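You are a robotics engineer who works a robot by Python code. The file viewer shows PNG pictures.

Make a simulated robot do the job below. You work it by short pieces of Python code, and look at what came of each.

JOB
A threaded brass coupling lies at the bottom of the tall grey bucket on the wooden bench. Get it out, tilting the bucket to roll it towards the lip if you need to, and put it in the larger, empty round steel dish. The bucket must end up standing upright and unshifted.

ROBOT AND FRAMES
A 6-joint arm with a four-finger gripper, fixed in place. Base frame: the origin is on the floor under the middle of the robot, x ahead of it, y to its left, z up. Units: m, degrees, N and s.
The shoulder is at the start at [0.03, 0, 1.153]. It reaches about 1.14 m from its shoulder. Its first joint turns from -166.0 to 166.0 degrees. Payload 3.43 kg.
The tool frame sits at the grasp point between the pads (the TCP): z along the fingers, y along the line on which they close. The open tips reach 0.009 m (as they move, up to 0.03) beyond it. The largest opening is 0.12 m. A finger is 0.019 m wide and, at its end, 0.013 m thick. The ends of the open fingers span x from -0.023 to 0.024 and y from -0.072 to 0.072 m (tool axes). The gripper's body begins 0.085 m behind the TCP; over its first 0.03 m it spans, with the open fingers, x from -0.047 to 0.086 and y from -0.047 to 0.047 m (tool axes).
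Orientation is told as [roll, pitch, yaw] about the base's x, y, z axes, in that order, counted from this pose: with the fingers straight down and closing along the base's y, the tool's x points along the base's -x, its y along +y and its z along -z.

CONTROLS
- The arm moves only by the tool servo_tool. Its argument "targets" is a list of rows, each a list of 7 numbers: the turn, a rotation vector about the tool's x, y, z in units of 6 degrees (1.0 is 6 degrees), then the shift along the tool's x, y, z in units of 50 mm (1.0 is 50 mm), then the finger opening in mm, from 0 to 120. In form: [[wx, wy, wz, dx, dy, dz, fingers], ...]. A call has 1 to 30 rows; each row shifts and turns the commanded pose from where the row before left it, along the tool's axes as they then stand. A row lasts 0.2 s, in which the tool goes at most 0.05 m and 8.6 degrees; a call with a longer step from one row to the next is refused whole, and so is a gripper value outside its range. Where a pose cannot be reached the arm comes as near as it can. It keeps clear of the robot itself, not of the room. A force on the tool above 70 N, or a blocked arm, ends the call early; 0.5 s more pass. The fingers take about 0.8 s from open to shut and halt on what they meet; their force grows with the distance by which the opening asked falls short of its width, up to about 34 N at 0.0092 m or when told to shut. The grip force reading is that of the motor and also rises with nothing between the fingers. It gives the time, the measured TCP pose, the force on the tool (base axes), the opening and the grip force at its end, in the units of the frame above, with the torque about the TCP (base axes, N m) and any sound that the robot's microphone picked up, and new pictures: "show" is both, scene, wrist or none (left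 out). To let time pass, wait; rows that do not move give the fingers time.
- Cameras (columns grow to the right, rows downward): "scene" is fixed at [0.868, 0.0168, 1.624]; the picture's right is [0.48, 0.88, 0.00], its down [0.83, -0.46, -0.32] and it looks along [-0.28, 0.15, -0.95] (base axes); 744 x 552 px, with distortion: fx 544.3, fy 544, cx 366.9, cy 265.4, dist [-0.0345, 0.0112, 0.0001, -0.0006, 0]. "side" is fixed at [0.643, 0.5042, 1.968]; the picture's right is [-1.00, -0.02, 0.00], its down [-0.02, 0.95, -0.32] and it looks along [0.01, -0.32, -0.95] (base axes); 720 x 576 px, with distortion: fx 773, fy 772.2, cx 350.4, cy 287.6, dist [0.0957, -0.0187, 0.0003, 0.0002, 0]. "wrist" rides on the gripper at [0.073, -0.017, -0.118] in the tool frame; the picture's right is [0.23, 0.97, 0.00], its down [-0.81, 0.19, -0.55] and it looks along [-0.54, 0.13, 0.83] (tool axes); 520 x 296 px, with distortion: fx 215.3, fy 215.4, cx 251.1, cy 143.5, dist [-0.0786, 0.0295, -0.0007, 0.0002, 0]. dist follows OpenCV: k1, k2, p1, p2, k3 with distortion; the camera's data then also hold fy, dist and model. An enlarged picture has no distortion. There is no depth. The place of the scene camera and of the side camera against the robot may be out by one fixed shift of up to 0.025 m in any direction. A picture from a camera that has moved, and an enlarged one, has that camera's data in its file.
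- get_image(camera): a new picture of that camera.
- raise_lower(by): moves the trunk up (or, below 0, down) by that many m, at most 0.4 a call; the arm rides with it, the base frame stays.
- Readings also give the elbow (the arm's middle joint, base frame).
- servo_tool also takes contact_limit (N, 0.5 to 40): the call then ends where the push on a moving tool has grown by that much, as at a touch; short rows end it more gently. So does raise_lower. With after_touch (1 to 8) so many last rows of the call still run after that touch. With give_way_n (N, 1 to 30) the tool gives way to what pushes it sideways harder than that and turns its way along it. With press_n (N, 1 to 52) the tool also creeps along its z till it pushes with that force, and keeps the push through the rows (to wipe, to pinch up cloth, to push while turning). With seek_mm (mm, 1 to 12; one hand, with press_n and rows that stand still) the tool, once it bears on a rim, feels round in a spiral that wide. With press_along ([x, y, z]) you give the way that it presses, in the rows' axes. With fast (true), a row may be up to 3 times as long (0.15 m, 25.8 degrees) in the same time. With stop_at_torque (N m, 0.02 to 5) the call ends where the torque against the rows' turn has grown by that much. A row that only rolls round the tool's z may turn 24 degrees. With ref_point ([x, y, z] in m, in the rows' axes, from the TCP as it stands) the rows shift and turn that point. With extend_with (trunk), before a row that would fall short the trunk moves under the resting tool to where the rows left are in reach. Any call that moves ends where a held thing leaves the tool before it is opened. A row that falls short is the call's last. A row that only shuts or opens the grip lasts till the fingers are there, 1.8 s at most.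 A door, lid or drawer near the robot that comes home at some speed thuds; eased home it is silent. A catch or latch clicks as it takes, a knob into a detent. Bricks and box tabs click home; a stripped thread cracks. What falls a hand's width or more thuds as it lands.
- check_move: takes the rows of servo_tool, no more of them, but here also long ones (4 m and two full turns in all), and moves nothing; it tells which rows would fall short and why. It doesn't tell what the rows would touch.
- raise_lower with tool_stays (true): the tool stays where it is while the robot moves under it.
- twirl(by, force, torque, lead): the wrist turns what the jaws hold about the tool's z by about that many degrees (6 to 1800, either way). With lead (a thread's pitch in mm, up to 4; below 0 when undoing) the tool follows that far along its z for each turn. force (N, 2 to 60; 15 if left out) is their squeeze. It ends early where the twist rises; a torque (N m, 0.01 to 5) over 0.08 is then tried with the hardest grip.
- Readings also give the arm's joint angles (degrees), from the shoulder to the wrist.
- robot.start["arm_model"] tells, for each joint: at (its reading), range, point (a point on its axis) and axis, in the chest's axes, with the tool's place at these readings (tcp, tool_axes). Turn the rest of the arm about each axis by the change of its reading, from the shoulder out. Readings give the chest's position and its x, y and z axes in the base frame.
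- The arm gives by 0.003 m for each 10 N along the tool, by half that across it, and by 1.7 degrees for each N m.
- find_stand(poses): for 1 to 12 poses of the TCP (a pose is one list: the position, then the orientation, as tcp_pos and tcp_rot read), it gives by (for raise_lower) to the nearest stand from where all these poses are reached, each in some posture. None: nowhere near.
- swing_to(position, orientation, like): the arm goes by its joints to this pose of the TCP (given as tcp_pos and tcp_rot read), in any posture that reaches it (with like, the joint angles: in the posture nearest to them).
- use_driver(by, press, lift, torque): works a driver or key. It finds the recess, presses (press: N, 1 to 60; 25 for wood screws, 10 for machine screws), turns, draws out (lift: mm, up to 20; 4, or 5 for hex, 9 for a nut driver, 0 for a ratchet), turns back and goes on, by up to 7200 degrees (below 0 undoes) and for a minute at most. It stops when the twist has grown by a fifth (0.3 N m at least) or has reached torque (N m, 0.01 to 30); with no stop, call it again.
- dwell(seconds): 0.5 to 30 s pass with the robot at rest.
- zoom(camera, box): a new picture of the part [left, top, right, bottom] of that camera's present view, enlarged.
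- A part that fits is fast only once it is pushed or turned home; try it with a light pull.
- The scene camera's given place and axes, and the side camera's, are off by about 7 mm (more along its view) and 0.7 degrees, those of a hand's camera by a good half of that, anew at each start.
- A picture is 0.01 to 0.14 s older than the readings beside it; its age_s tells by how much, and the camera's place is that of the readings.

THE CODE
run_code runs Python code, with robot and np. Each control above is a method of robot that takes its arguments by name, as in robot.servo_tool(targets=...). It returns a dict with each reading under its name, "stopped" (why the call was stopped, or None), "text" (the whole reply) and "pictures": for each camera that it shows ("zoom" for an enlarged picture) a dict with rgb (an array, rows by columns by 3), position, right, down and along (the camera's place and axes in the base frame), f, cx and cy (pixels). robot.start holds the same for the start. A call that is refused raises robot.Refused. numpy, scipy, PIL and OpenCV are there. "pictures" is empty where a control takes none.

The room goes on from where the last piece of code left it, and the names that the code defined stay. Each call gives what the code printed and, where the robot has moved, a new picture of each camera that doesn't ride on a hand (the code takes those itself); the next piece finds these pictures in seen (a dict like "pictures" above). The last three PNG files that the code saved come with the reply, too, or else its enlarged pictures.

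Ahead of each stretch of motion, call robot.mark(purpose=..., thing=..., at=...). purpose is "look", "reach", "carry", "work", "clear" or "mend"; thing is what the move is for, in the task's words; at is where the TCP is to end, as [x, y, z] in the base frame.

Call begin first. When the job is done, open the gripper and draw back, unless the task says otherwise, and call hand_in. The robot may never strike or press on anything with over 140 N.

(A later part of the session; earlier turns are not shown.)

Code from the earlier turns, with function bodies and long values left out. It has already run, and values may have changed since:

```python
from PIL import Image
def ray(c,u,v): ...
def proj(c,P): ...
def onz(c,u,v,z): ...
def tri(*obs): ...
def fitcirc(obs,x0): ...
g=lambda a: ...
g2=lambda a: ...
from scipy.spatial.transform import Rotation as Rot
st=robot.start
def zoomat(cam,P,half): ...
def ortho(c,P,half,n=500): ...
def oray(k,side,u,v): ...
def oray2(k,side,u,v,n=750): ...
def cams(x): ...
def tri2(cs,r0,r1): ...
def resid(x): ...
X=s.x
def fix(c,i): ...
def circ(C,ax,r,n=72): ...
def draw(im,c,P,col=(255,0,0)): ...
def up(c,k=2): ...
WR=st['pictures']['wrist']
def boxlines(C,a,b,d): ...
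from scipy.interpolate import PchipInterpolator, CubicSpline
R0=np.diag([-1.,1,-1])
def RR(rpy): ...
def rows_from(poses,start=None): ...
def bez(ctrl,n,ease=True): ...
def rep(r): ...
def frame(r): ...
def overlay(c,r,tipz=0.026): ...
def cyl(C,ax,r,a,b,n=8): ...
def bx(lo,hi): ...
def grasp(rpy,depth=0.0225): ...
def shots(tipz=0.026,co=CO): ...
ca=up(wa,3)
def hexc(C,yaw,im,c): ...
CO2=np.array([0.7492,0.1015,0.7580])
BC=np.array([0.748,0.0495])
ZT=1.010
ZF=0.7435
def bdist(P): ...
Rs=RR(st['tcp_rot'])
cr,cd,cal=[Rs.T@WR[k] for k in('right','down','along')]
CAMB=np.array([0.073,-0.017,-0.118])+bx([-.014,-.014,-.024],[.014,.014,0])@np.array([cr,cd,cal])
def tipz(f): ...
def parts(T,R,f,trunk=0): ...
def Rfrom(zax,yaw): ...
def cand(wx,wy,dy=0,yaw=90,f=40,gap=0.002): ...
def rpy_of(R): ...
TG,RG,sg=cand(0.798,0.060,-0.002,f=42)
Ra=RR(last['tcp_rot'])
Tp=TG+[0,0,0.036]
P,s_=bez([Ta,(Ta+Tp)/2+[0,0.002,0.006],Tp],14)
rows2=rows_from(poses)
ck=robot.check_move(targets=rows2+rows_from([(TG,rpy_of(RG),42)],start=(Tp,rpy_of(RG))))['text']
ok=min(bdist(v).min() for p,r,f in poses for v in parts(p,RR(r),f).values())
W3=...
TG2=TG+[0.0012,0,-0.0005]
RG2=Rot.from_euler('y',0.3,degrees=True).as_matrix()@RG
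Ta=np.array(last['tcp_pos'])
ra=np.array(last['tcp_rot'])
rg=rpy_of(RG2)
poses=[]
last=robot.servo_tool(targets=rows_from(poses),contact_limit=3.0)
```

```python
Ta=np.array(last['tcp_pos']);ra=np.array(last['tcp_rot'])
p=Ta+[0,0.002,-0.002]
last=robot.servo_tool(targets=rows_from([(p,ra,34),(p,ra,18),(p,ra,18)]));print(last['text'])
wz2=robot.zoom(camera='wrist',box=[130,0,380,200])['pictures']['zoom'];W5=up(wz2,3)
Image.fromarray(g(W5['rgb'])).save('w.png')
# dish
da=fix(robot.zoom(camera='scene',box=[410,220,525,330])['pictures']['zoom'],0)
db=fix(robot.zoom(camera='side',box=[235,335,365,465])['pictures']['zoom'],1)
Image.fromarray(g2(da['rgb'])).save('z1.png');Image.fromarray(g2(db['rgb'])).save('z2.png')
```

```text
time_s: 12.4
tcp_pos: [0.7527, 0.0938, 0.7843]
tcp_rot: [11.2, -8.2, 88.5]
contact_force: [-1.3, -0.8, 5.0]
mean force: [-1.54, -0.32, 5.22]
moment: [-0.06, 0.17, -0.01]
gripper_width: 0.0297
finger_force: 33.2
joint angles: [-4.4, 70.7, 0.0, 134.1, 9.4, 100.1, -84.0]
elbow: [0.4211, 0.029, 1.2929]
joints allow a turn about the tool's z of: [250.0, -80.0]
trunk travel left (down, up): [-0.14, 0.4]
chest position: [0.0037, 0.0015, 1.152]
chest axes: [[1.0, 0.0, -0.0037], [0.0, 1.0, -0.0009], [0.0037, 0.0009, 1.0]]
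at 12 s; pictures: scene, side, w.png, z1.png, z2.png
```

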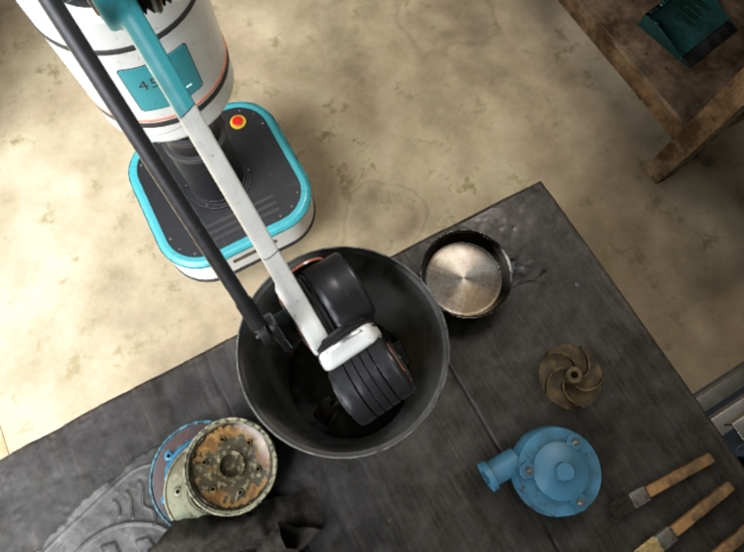

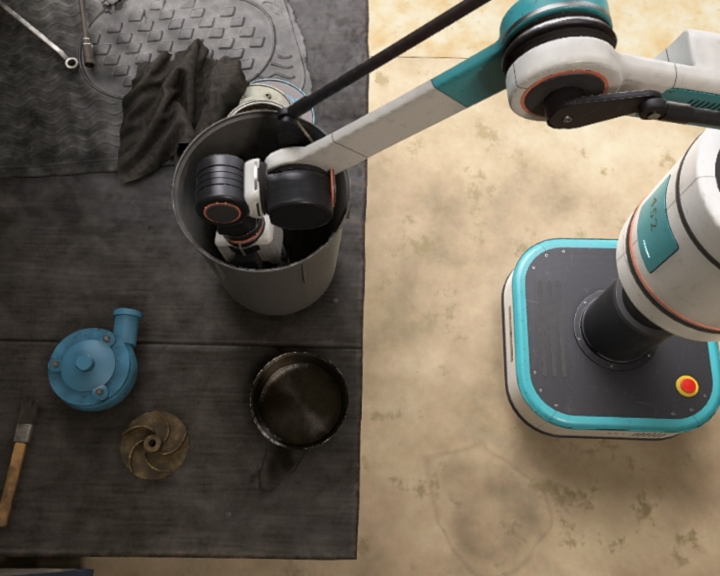

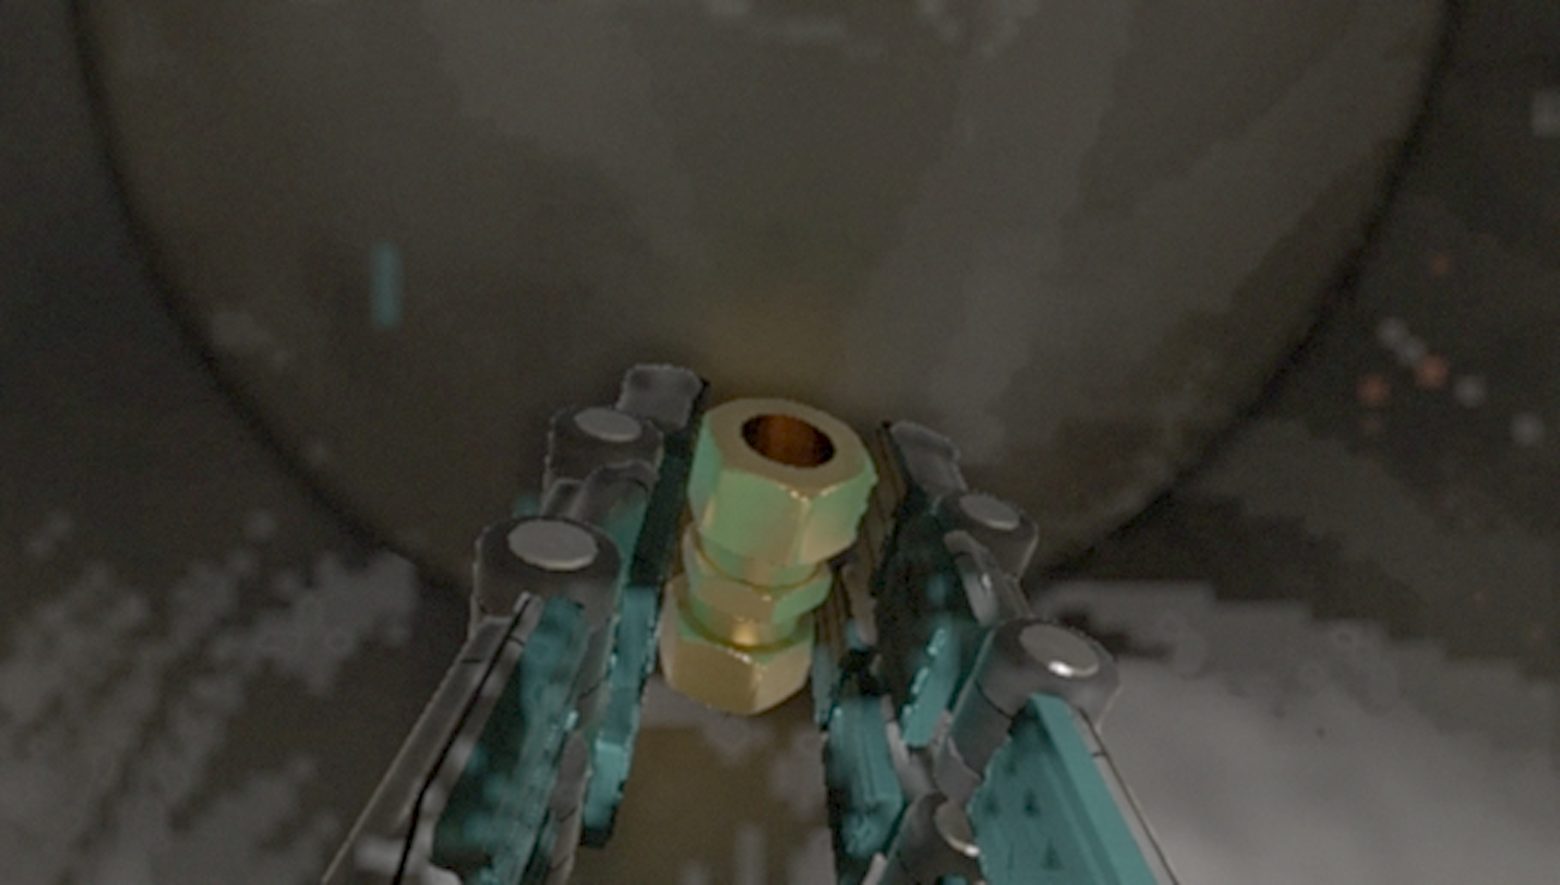

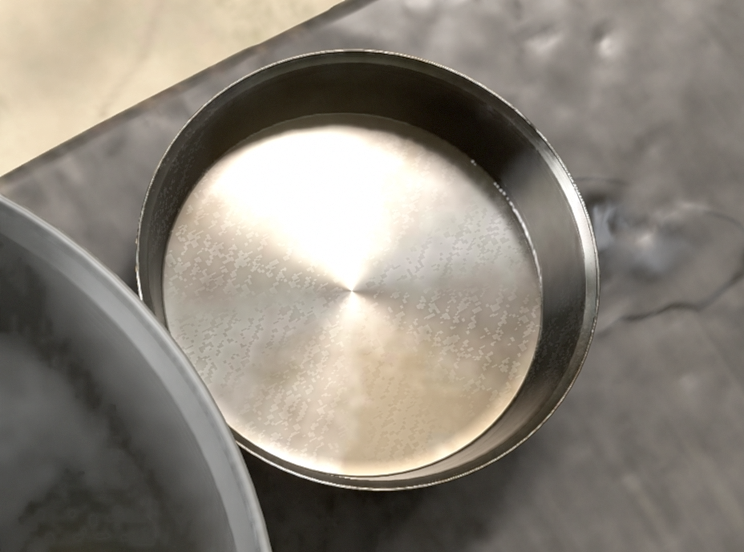

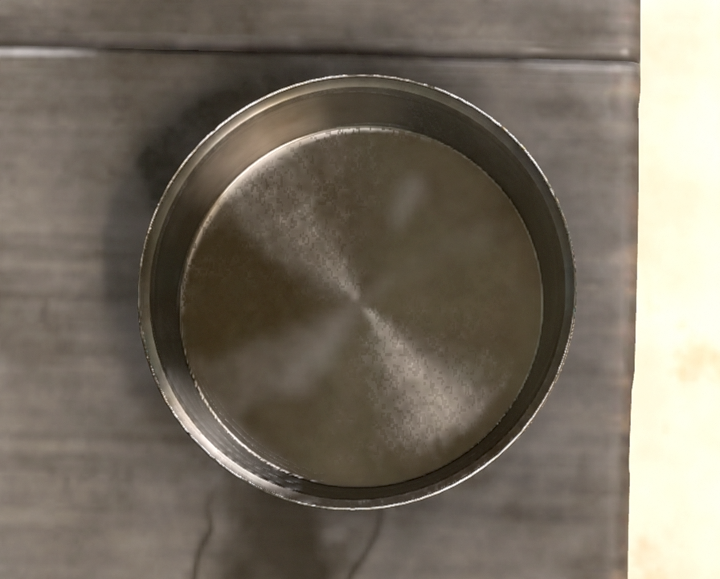

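```python
print(tri((da,352,291),(db,361,303)))
print(fitcirc([(da,[(135,270),(360,49),(599,272),(375,491)]),(db,[(138,292),(360,74),(577,292),(357,511)])],[.7,.29,.79,.075]))
def shell(P):
    r=np.linalg.norm(P[:,:2]-BC,axis=1);z=P[:,2]
    rin=0.094+(0.1125-0.094)*np.clip((z-ZF)/(ZT-ZF),0,1)
    return np.hypot(np.maximum(np.maximum(rin-r,r-0.123),0),np.maximum(z-ZT,0))
Ta=np.array(last['tcp_pos']);ra=np.array(last['tcp_rot']);Ra=RR(ra)
off=Ra.T@(np.array([0.749,0.1015,0.758])-Ta);print(off)
rd=np.array([0,-8.3,45.]);DC=np.array([0.6983,0.2916,0.751])
TD=DC+[0,0,0.015]-RR(rd)@off;print(TD)
way=np.array([Ta,[0.755,0.094,0.80],[0.755,0.094,0.85],[0.750,0.092,0.93],[0.746,0.094,1.01],[0.741,0.112,1.072],[0.728,0.17,1.098],[0.710,0.24,1.072],[0.699,0.278,1.0],[TD[0],TD[1],0.91],[TD[0],TD[1],0.83]])
u=np.r_[0,np.cumsum(np.linalg.norm(np.diff(way,axis=0),axis=1))];sp=PchipInterpolator(u,way)
v=np.array([.15,.3,.45,.6,.8]+[1]*17+[.8,.55,.25]);ss=np.cumsum(v)/v.sum()*u[-1]
poses=[]
for s0 in ss:
    a=np.clip((s0-u[4])/(u[8]+0.03-u[4]),0,1);a=0.5*a+0.5*a*a*(3-2*a)
    p=sp(s0);r=ra+(rd-ra)*a;poses.append((p,r,18));pp=parts(p,RR(r),30)
    pp['coup']=p+(off+bx([-.028,-.015,-.019],[.028,.015,.019]))@RR(r).T
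    d={k:round(shell(x).min()*1000) for k,x in pp.items()};k=min(d,key=d.get);print(p,r.round(0),k,d[k])
rows3=rows_from(poses);print(np.linalg.norm(np.array(rows3)[:,:3],axis=1).max()*6,np.linalg.norm(np.array(rows3)[:,3:6],axis=1).max())
print(robot.check_move(targets=rows3)['text'])
```

```text
(array([0.6988, 0.2916, 0.7515]), [np.float64(0.00018865914266801565), np.float64(0.00018865914266815977)])
(array([0.6984, 0.2917, 0.7799, 0.0747]), np.float64(0.00024282045065569802))
[-0.0038 -0.0014  0.0274]
[0.6918 0.2872 0.7925]
[0.7536 0.0939 0.7892] [11. -8. 88.] coup 10
[0.755  0.094  0.7989] [11. -8. 88.] body 10
[0.755  0.094  0.8136] [11. -8. 88.] body 11
[0.755  0.094  0.8333] [11. -8. 88.] body 13
[0.7549 0.0939 0.8596] [11. -8. 88.] body 15
[0.7529 0.0929 0.8923] [11. -8. 88.] body 19
[0.7503 0.092  0.925 ] [11. -8. 88.] coup 21
[0.7486 0.0923 0.9579] [11. -8. 88.] coup 23
[0.7471 0.0932 0.9907] [11. -8. 88.] coup 24
[0.7452 0.0954 1.0237] [11. -8. 87.] coup 23
[0.7428 0.1045 1.0579] [10. -8. 84.] coup 18
[0.739  0.1205 1.08  ] [ 9. -8. 80.] coup 27
[0.7321 0.1522 1.0952] [ 8. -8. 75.] coup 38
[0.7246 0.1841 1.0966] [ 6. -8. 69.] coup 36
[0.7163 0.2167 1.0859] [ 5. -8. 64.] coup 36
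[0.7094 0.2422 1.0701] [ 3. -8. 58.] fing 50
[0.7044 0.2612 1.045 ] [ 2. -8. 53.] fing 54
[0.7004 0.275  1.0125] [ 1. -8. 49.] fing 62
[0.6969 0.2812 0.9811] [ 0. -8. 46.] fing 67
[0.6936 0.2852 0.9484] [ 0. -8. 45.] body 60
[0.6919 0.2871 0.9153] [ 0. -8. 45.] cam 53
[0.6918 0.2872 0.8826] [ 0. -8. 45.] cam 49
[0.6918 0.2872 0.8563] [ 0. -8. 45.] cam 49
[0.6918 0.2872 0.8382] [ 0. -8. 45.] cam 49
[0.6918 0.2872 0.83  ] [ 0. -8. 45.] cam 49
5.964404809561965 0.7147425436903946
every row is in reach
at 12 s; pictures: scene, side
```

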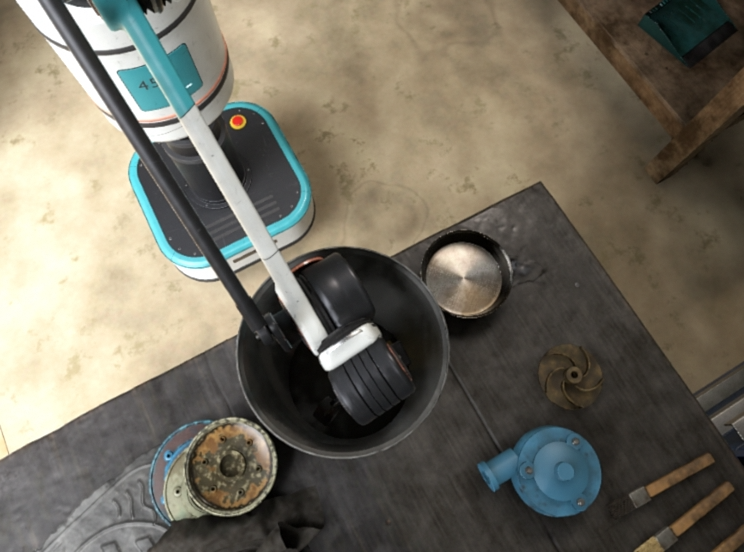

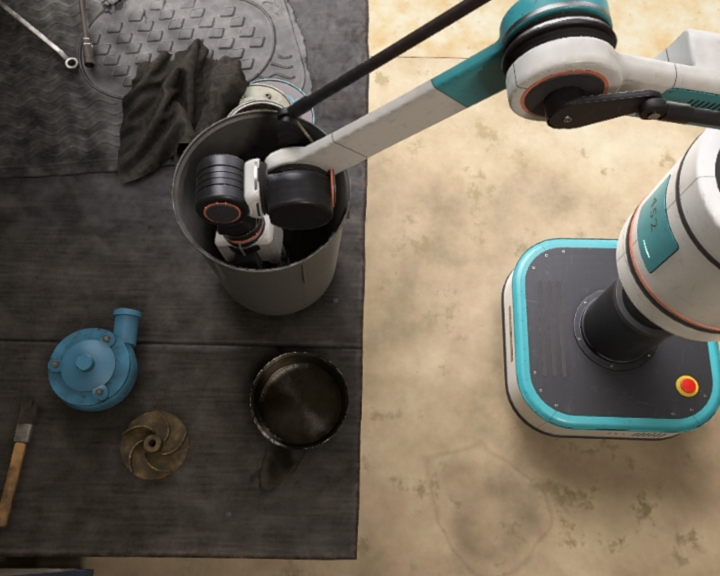

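```python
rows3=rows_from(poses,start=([0.7538,0.0953,0.782],ra))
robot.mark(purpose='carry',thing='threaded brass coupling to the round steel dish',at=[float(x) for x in TD])
last=robot.servo_tool(targets=rows3);print(last['text'])
W6=up(robot.zoom(camera='wrist',box=[130,0,380,200])['pictures']['zoom'],3);im=g(W6['rgb']).copy()
draw(im,W6,circ([0.6984,0.2917,0.78],[0,0,1],0.0747),(0,255,255));Image.fromarray(im).save('w.png')
Image.fromarray(g2(robot.zoom(camera='scene',box=[390,180,560,340])['pictures']['zoom']['rgb'])).save('z1.png')
```

```text
time_s: 17.8
tcp_pos: [0.6943, 0.2873, 0.8275]
tcp_rot: [-0.2, -8.5, 44.9]
contact_force: [0.1, 0.3, -1.3]
moment: [0.02, 0.01, 0.01]
gripper_width: 0.0285
finger_force: 31.2
joint angles: [-22.3, 57.7, 0.0, 142.4, 3.1, 81.9, -22.7]
elbow: [0.3535, 0.1344, 1.3749]
joints allow a turn about the tool's z of: [190.0, -150.0]
trunk travel left (down, up): [-0.14, 0.4]
chest position: [0.004, 0.0024, 1.1528]
chest axes: [[1.0, 0.0, -0.0038], [0.0, 1.0, -0.0021], [0.0038, 0.0021, 1.0]]
at 18 s; pictures: scene, side, w.png, z1.png
```

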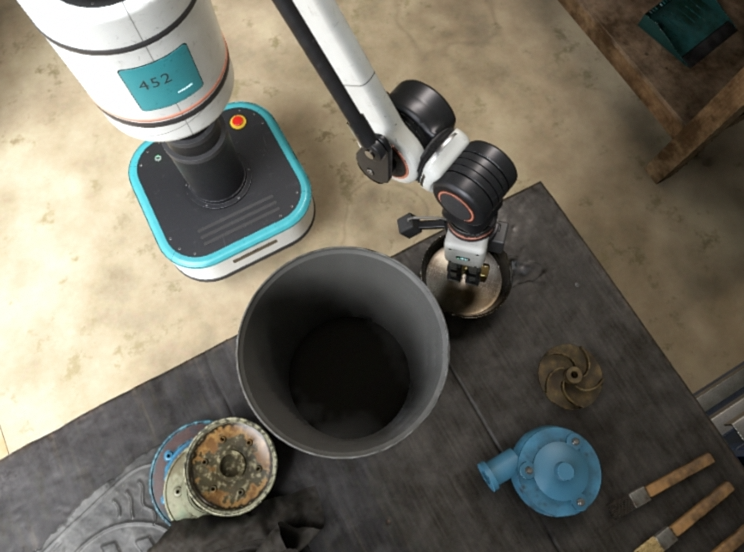

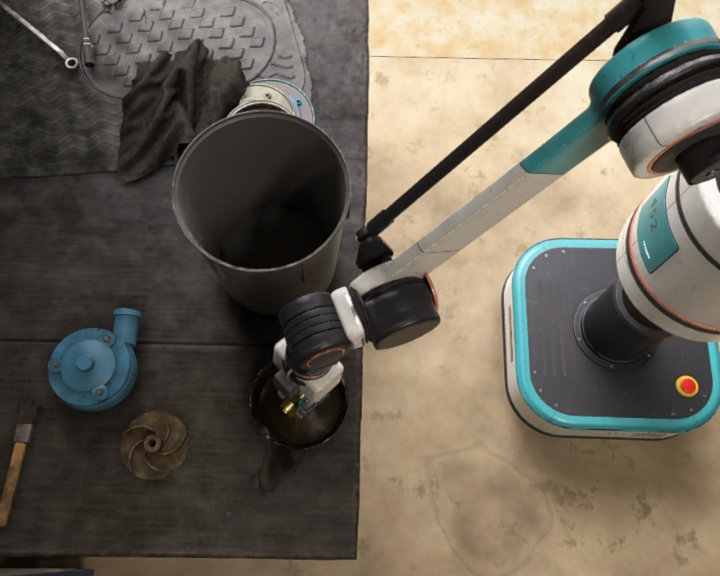

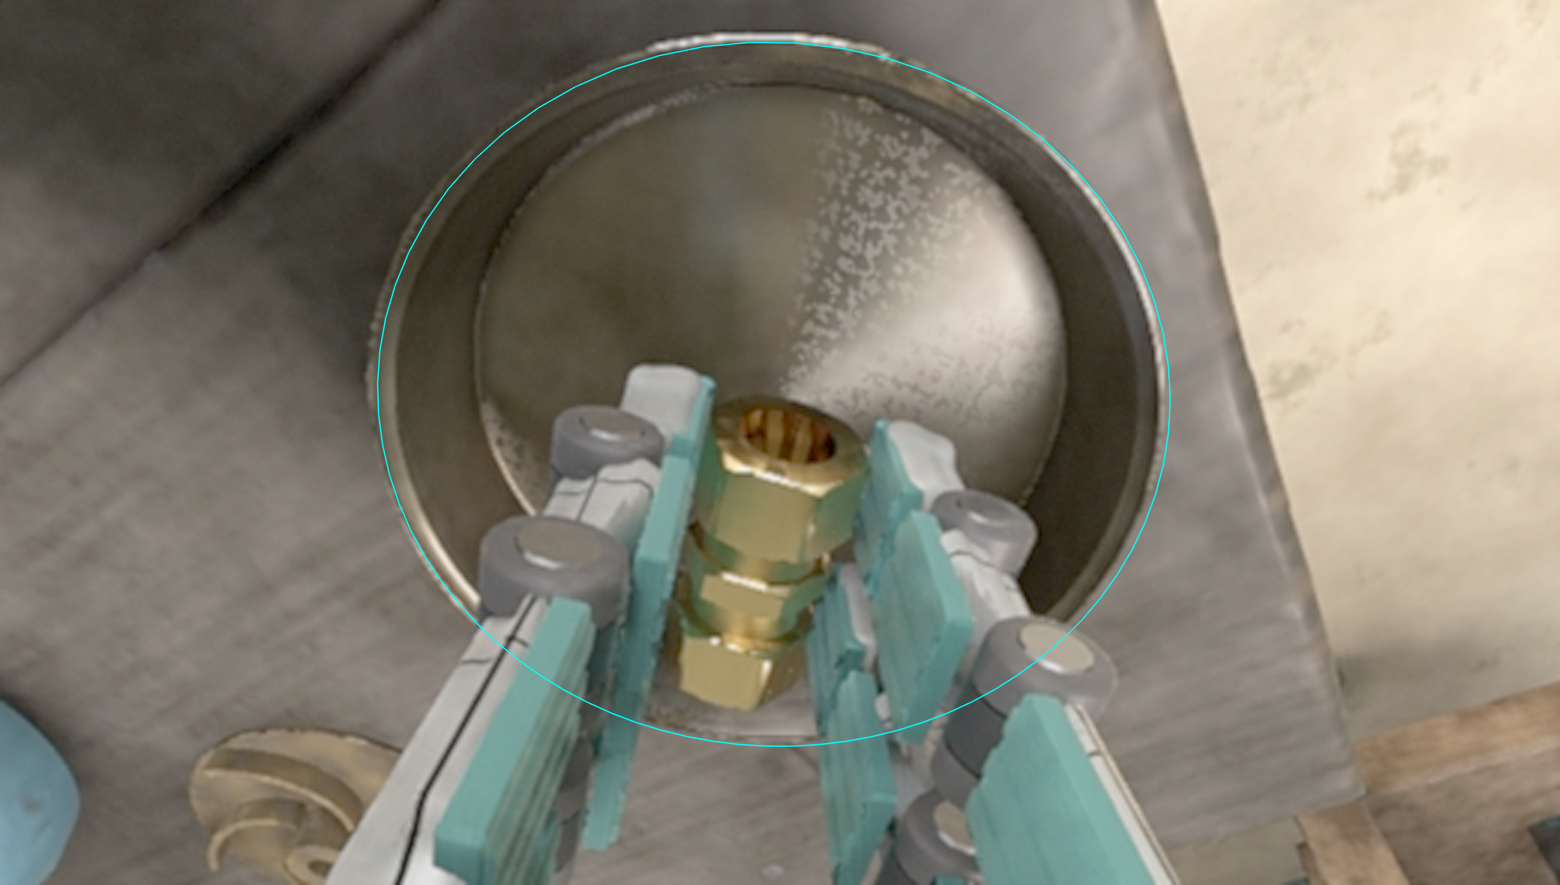

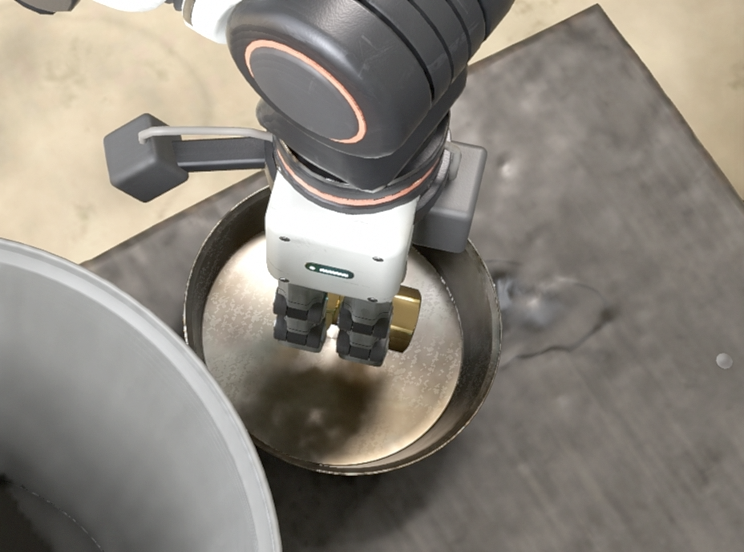

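```python
Ta=np.array(last['tcp_pos']);ra=np.array(last['tcp_rot'])
zs=list(np.linspace(Ta[2],0.798,7)[1:])+[0.7955,0.793,0.791,0.789,0.787,0.785]
last=robot.servo_tool(targets=rows_from([([Ta[0],Ta[1],z],ra,18) for z in zs]),contact_limit=2.5);print(last['text'])
W7=up(robot.zoom(camera='wrist',box=[130,0,380,200])['pictures']['zoom'],2);Image.fromarray(g(W7['rgb'])).save('w.png')
```

```text
time_s: 20.0
tcp_pos: [0.6916, 0.2871, 0.7967]
tcp_rot: [-0.2, -8.5, 44.9]
contact_force: [-0.3, -0.7, 0.7]
moment: [0.02, 0.01, 0.0]
gripper_width: 0.0285
finger_force: 30.5
joint angles: [-22.4, 60.9, 0.0, 144.9, 3.2, 81.8, -22.7]
elbow: [0.3658, 0.139, 1.3544]
joints allow a turn about the tool's z of: [190.0, -150.0]
trunk travel left (down, up): [-0.14, 0.4]
chest position: [0.0039, 0.0023, 1.1528]
chest axes: [[1.0, 0.0, -0.0037], [0.0, 1.0, -0.002], [0.0037, 0.002, 1.0]]
stopped in row 9: the force on the tool changed by as much as was asked; the commanded pose now lies on the row's line, as far along as the tool got
at 20 s; pictures: scene, side, w.png
```

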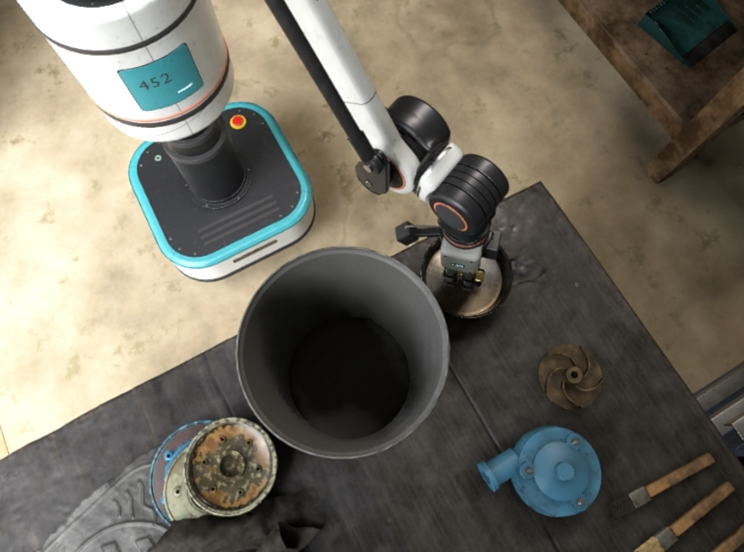

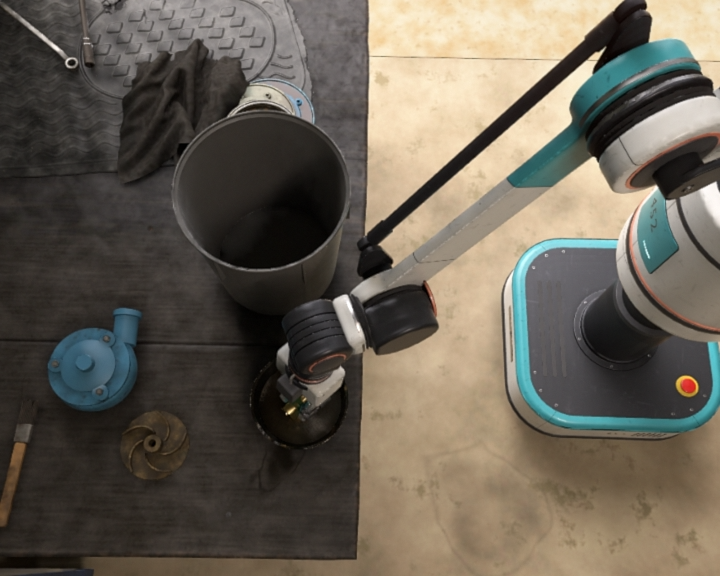

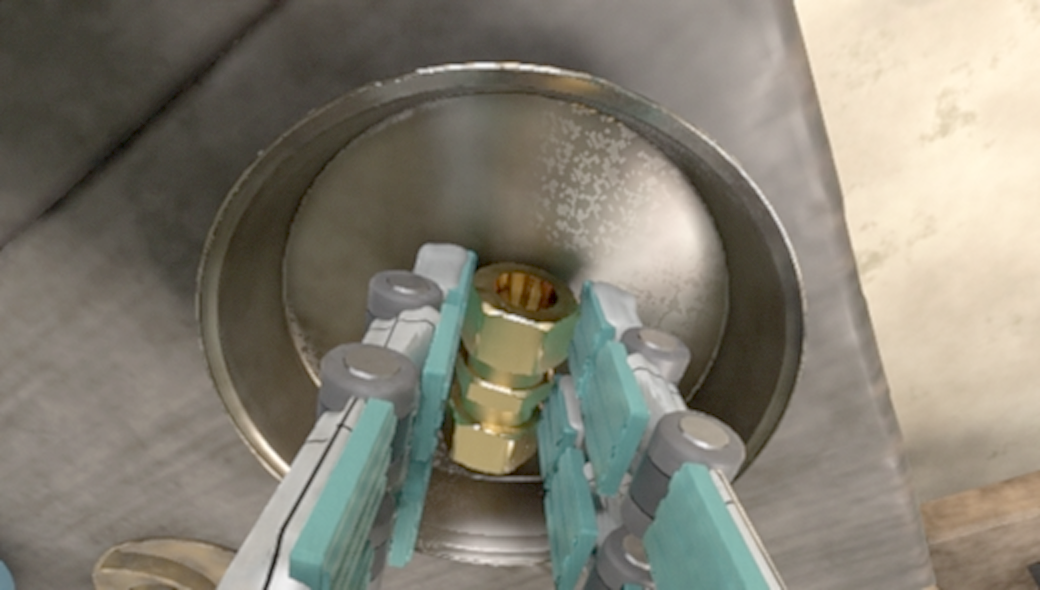

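```python
Ta=np.array(last['tcp_pos']);ra=np.array(last['tcp_rot']);E=np.array([0.62,0.30,0.96])
P,s_=bez([Ta,Ta+[-0.003,-0.002,0.09],E],7)
poses=[(Ta,ra,36),(Ta,ra,50)]+[(p,ra,50+30*max(0,(a-0.25)/0.75)) for p,a in zip(P,s_)]
print(min(shell(v).min() for p,r,f in poses for v in parts(p,RR(r),f).values()))
robot.mark(purpose='clear',thing='threaded brass coupling',at=[float(x) for x in E])
last=robot.servo_tool(targets=rows_from(poses));print(last['text'])
c=up(fix(robot.zoom(camera='scene',box=[220,200,540,470])['pictures']['zoom'],0));im=g2(c['rgb']).copy()
draw(im,c,circ(X[15:18],[0,0,1],X[18]),(0,255,255));draw(im,c,circ([0.6984,0.2917,0.78],[0,0,1],0.0747),(0,255,255));Image.fromarray(im).save('z1.png')
Image.fromarray(g2(robot.zoom(camera='side',box=[235,335,365,465])['pictures']['zoom']['rgb'])).save('z2.png')
Image.fromarray(g2(up(robot.get_image(camera='wrist')['pictures']['wrist'])['rgb'])).save('w.png')
```

```text
0.04987988545168018
time_s: 23.3
tcp_pos: [0.621, 0.3026, 0.9587]
tcp_rot: [-0.2, -8.3, 44.8]
contact_force: [0.2, 0.4, -0.8]
moment: [-0.01, 0.02, 0.0]
gripper_width: 0.0805
finger_force: 0.1
joint angles: [-26.2, 38.3, 0.0, 135.9, 2.5, 81.9, -18.8]
elbow: [0.261, 0.1149, 1.4764]
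joints allow a turn about the tool's z of: [190.0, -150.0]
trunk travel left (down, up): [-0.14, 0.4]
chest position: [0.0033, 0.0029, 1.1514]
chest axes: [[1.0, 0.0, -0.0031], [0.0, 1.0, -0.002], [0.0031, 0.002, 1.0]]
at 23 s; pictures: scene, side, z1.png, z2.png, w.png
```

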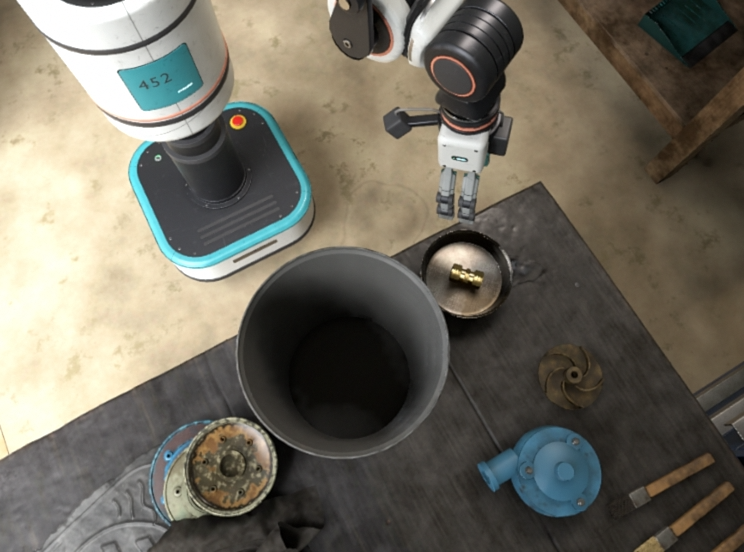

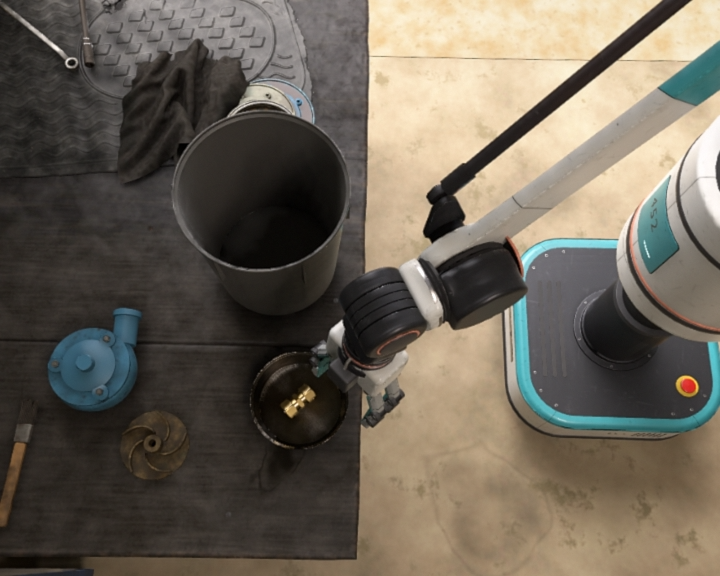

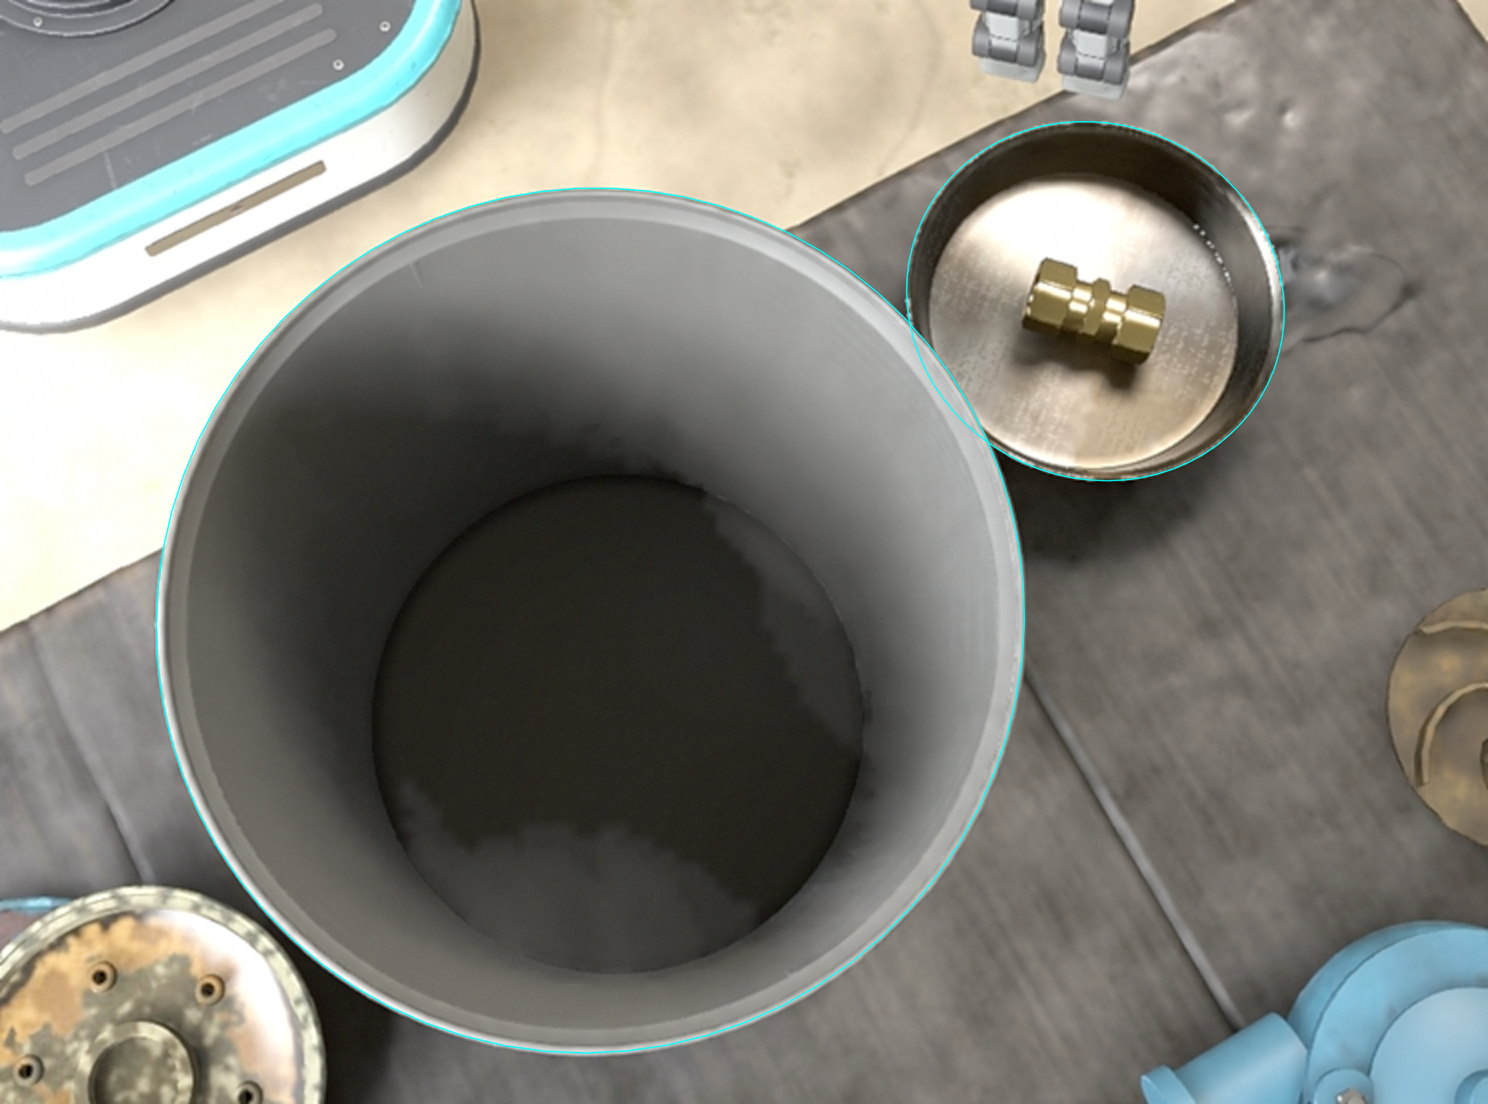

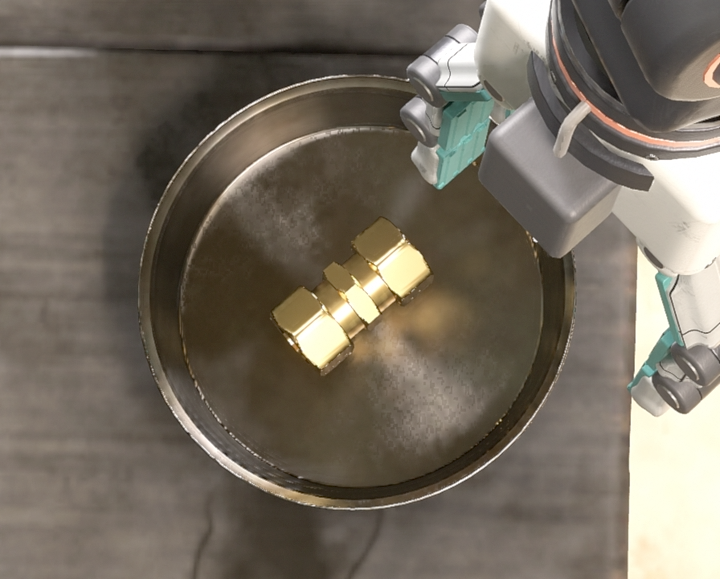

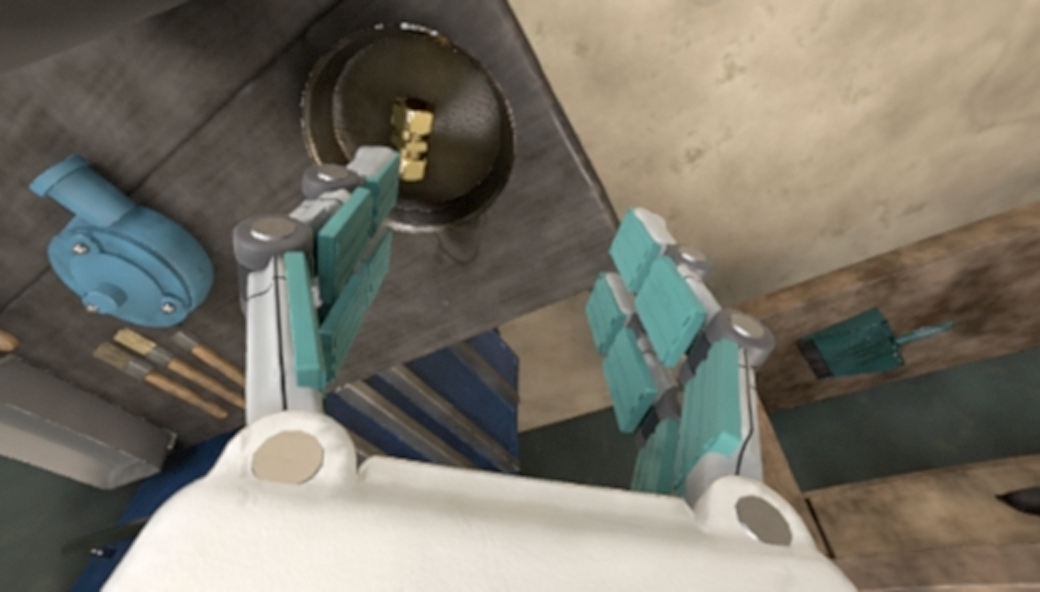

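Request:
hand_in()

```text
Handed in.
```

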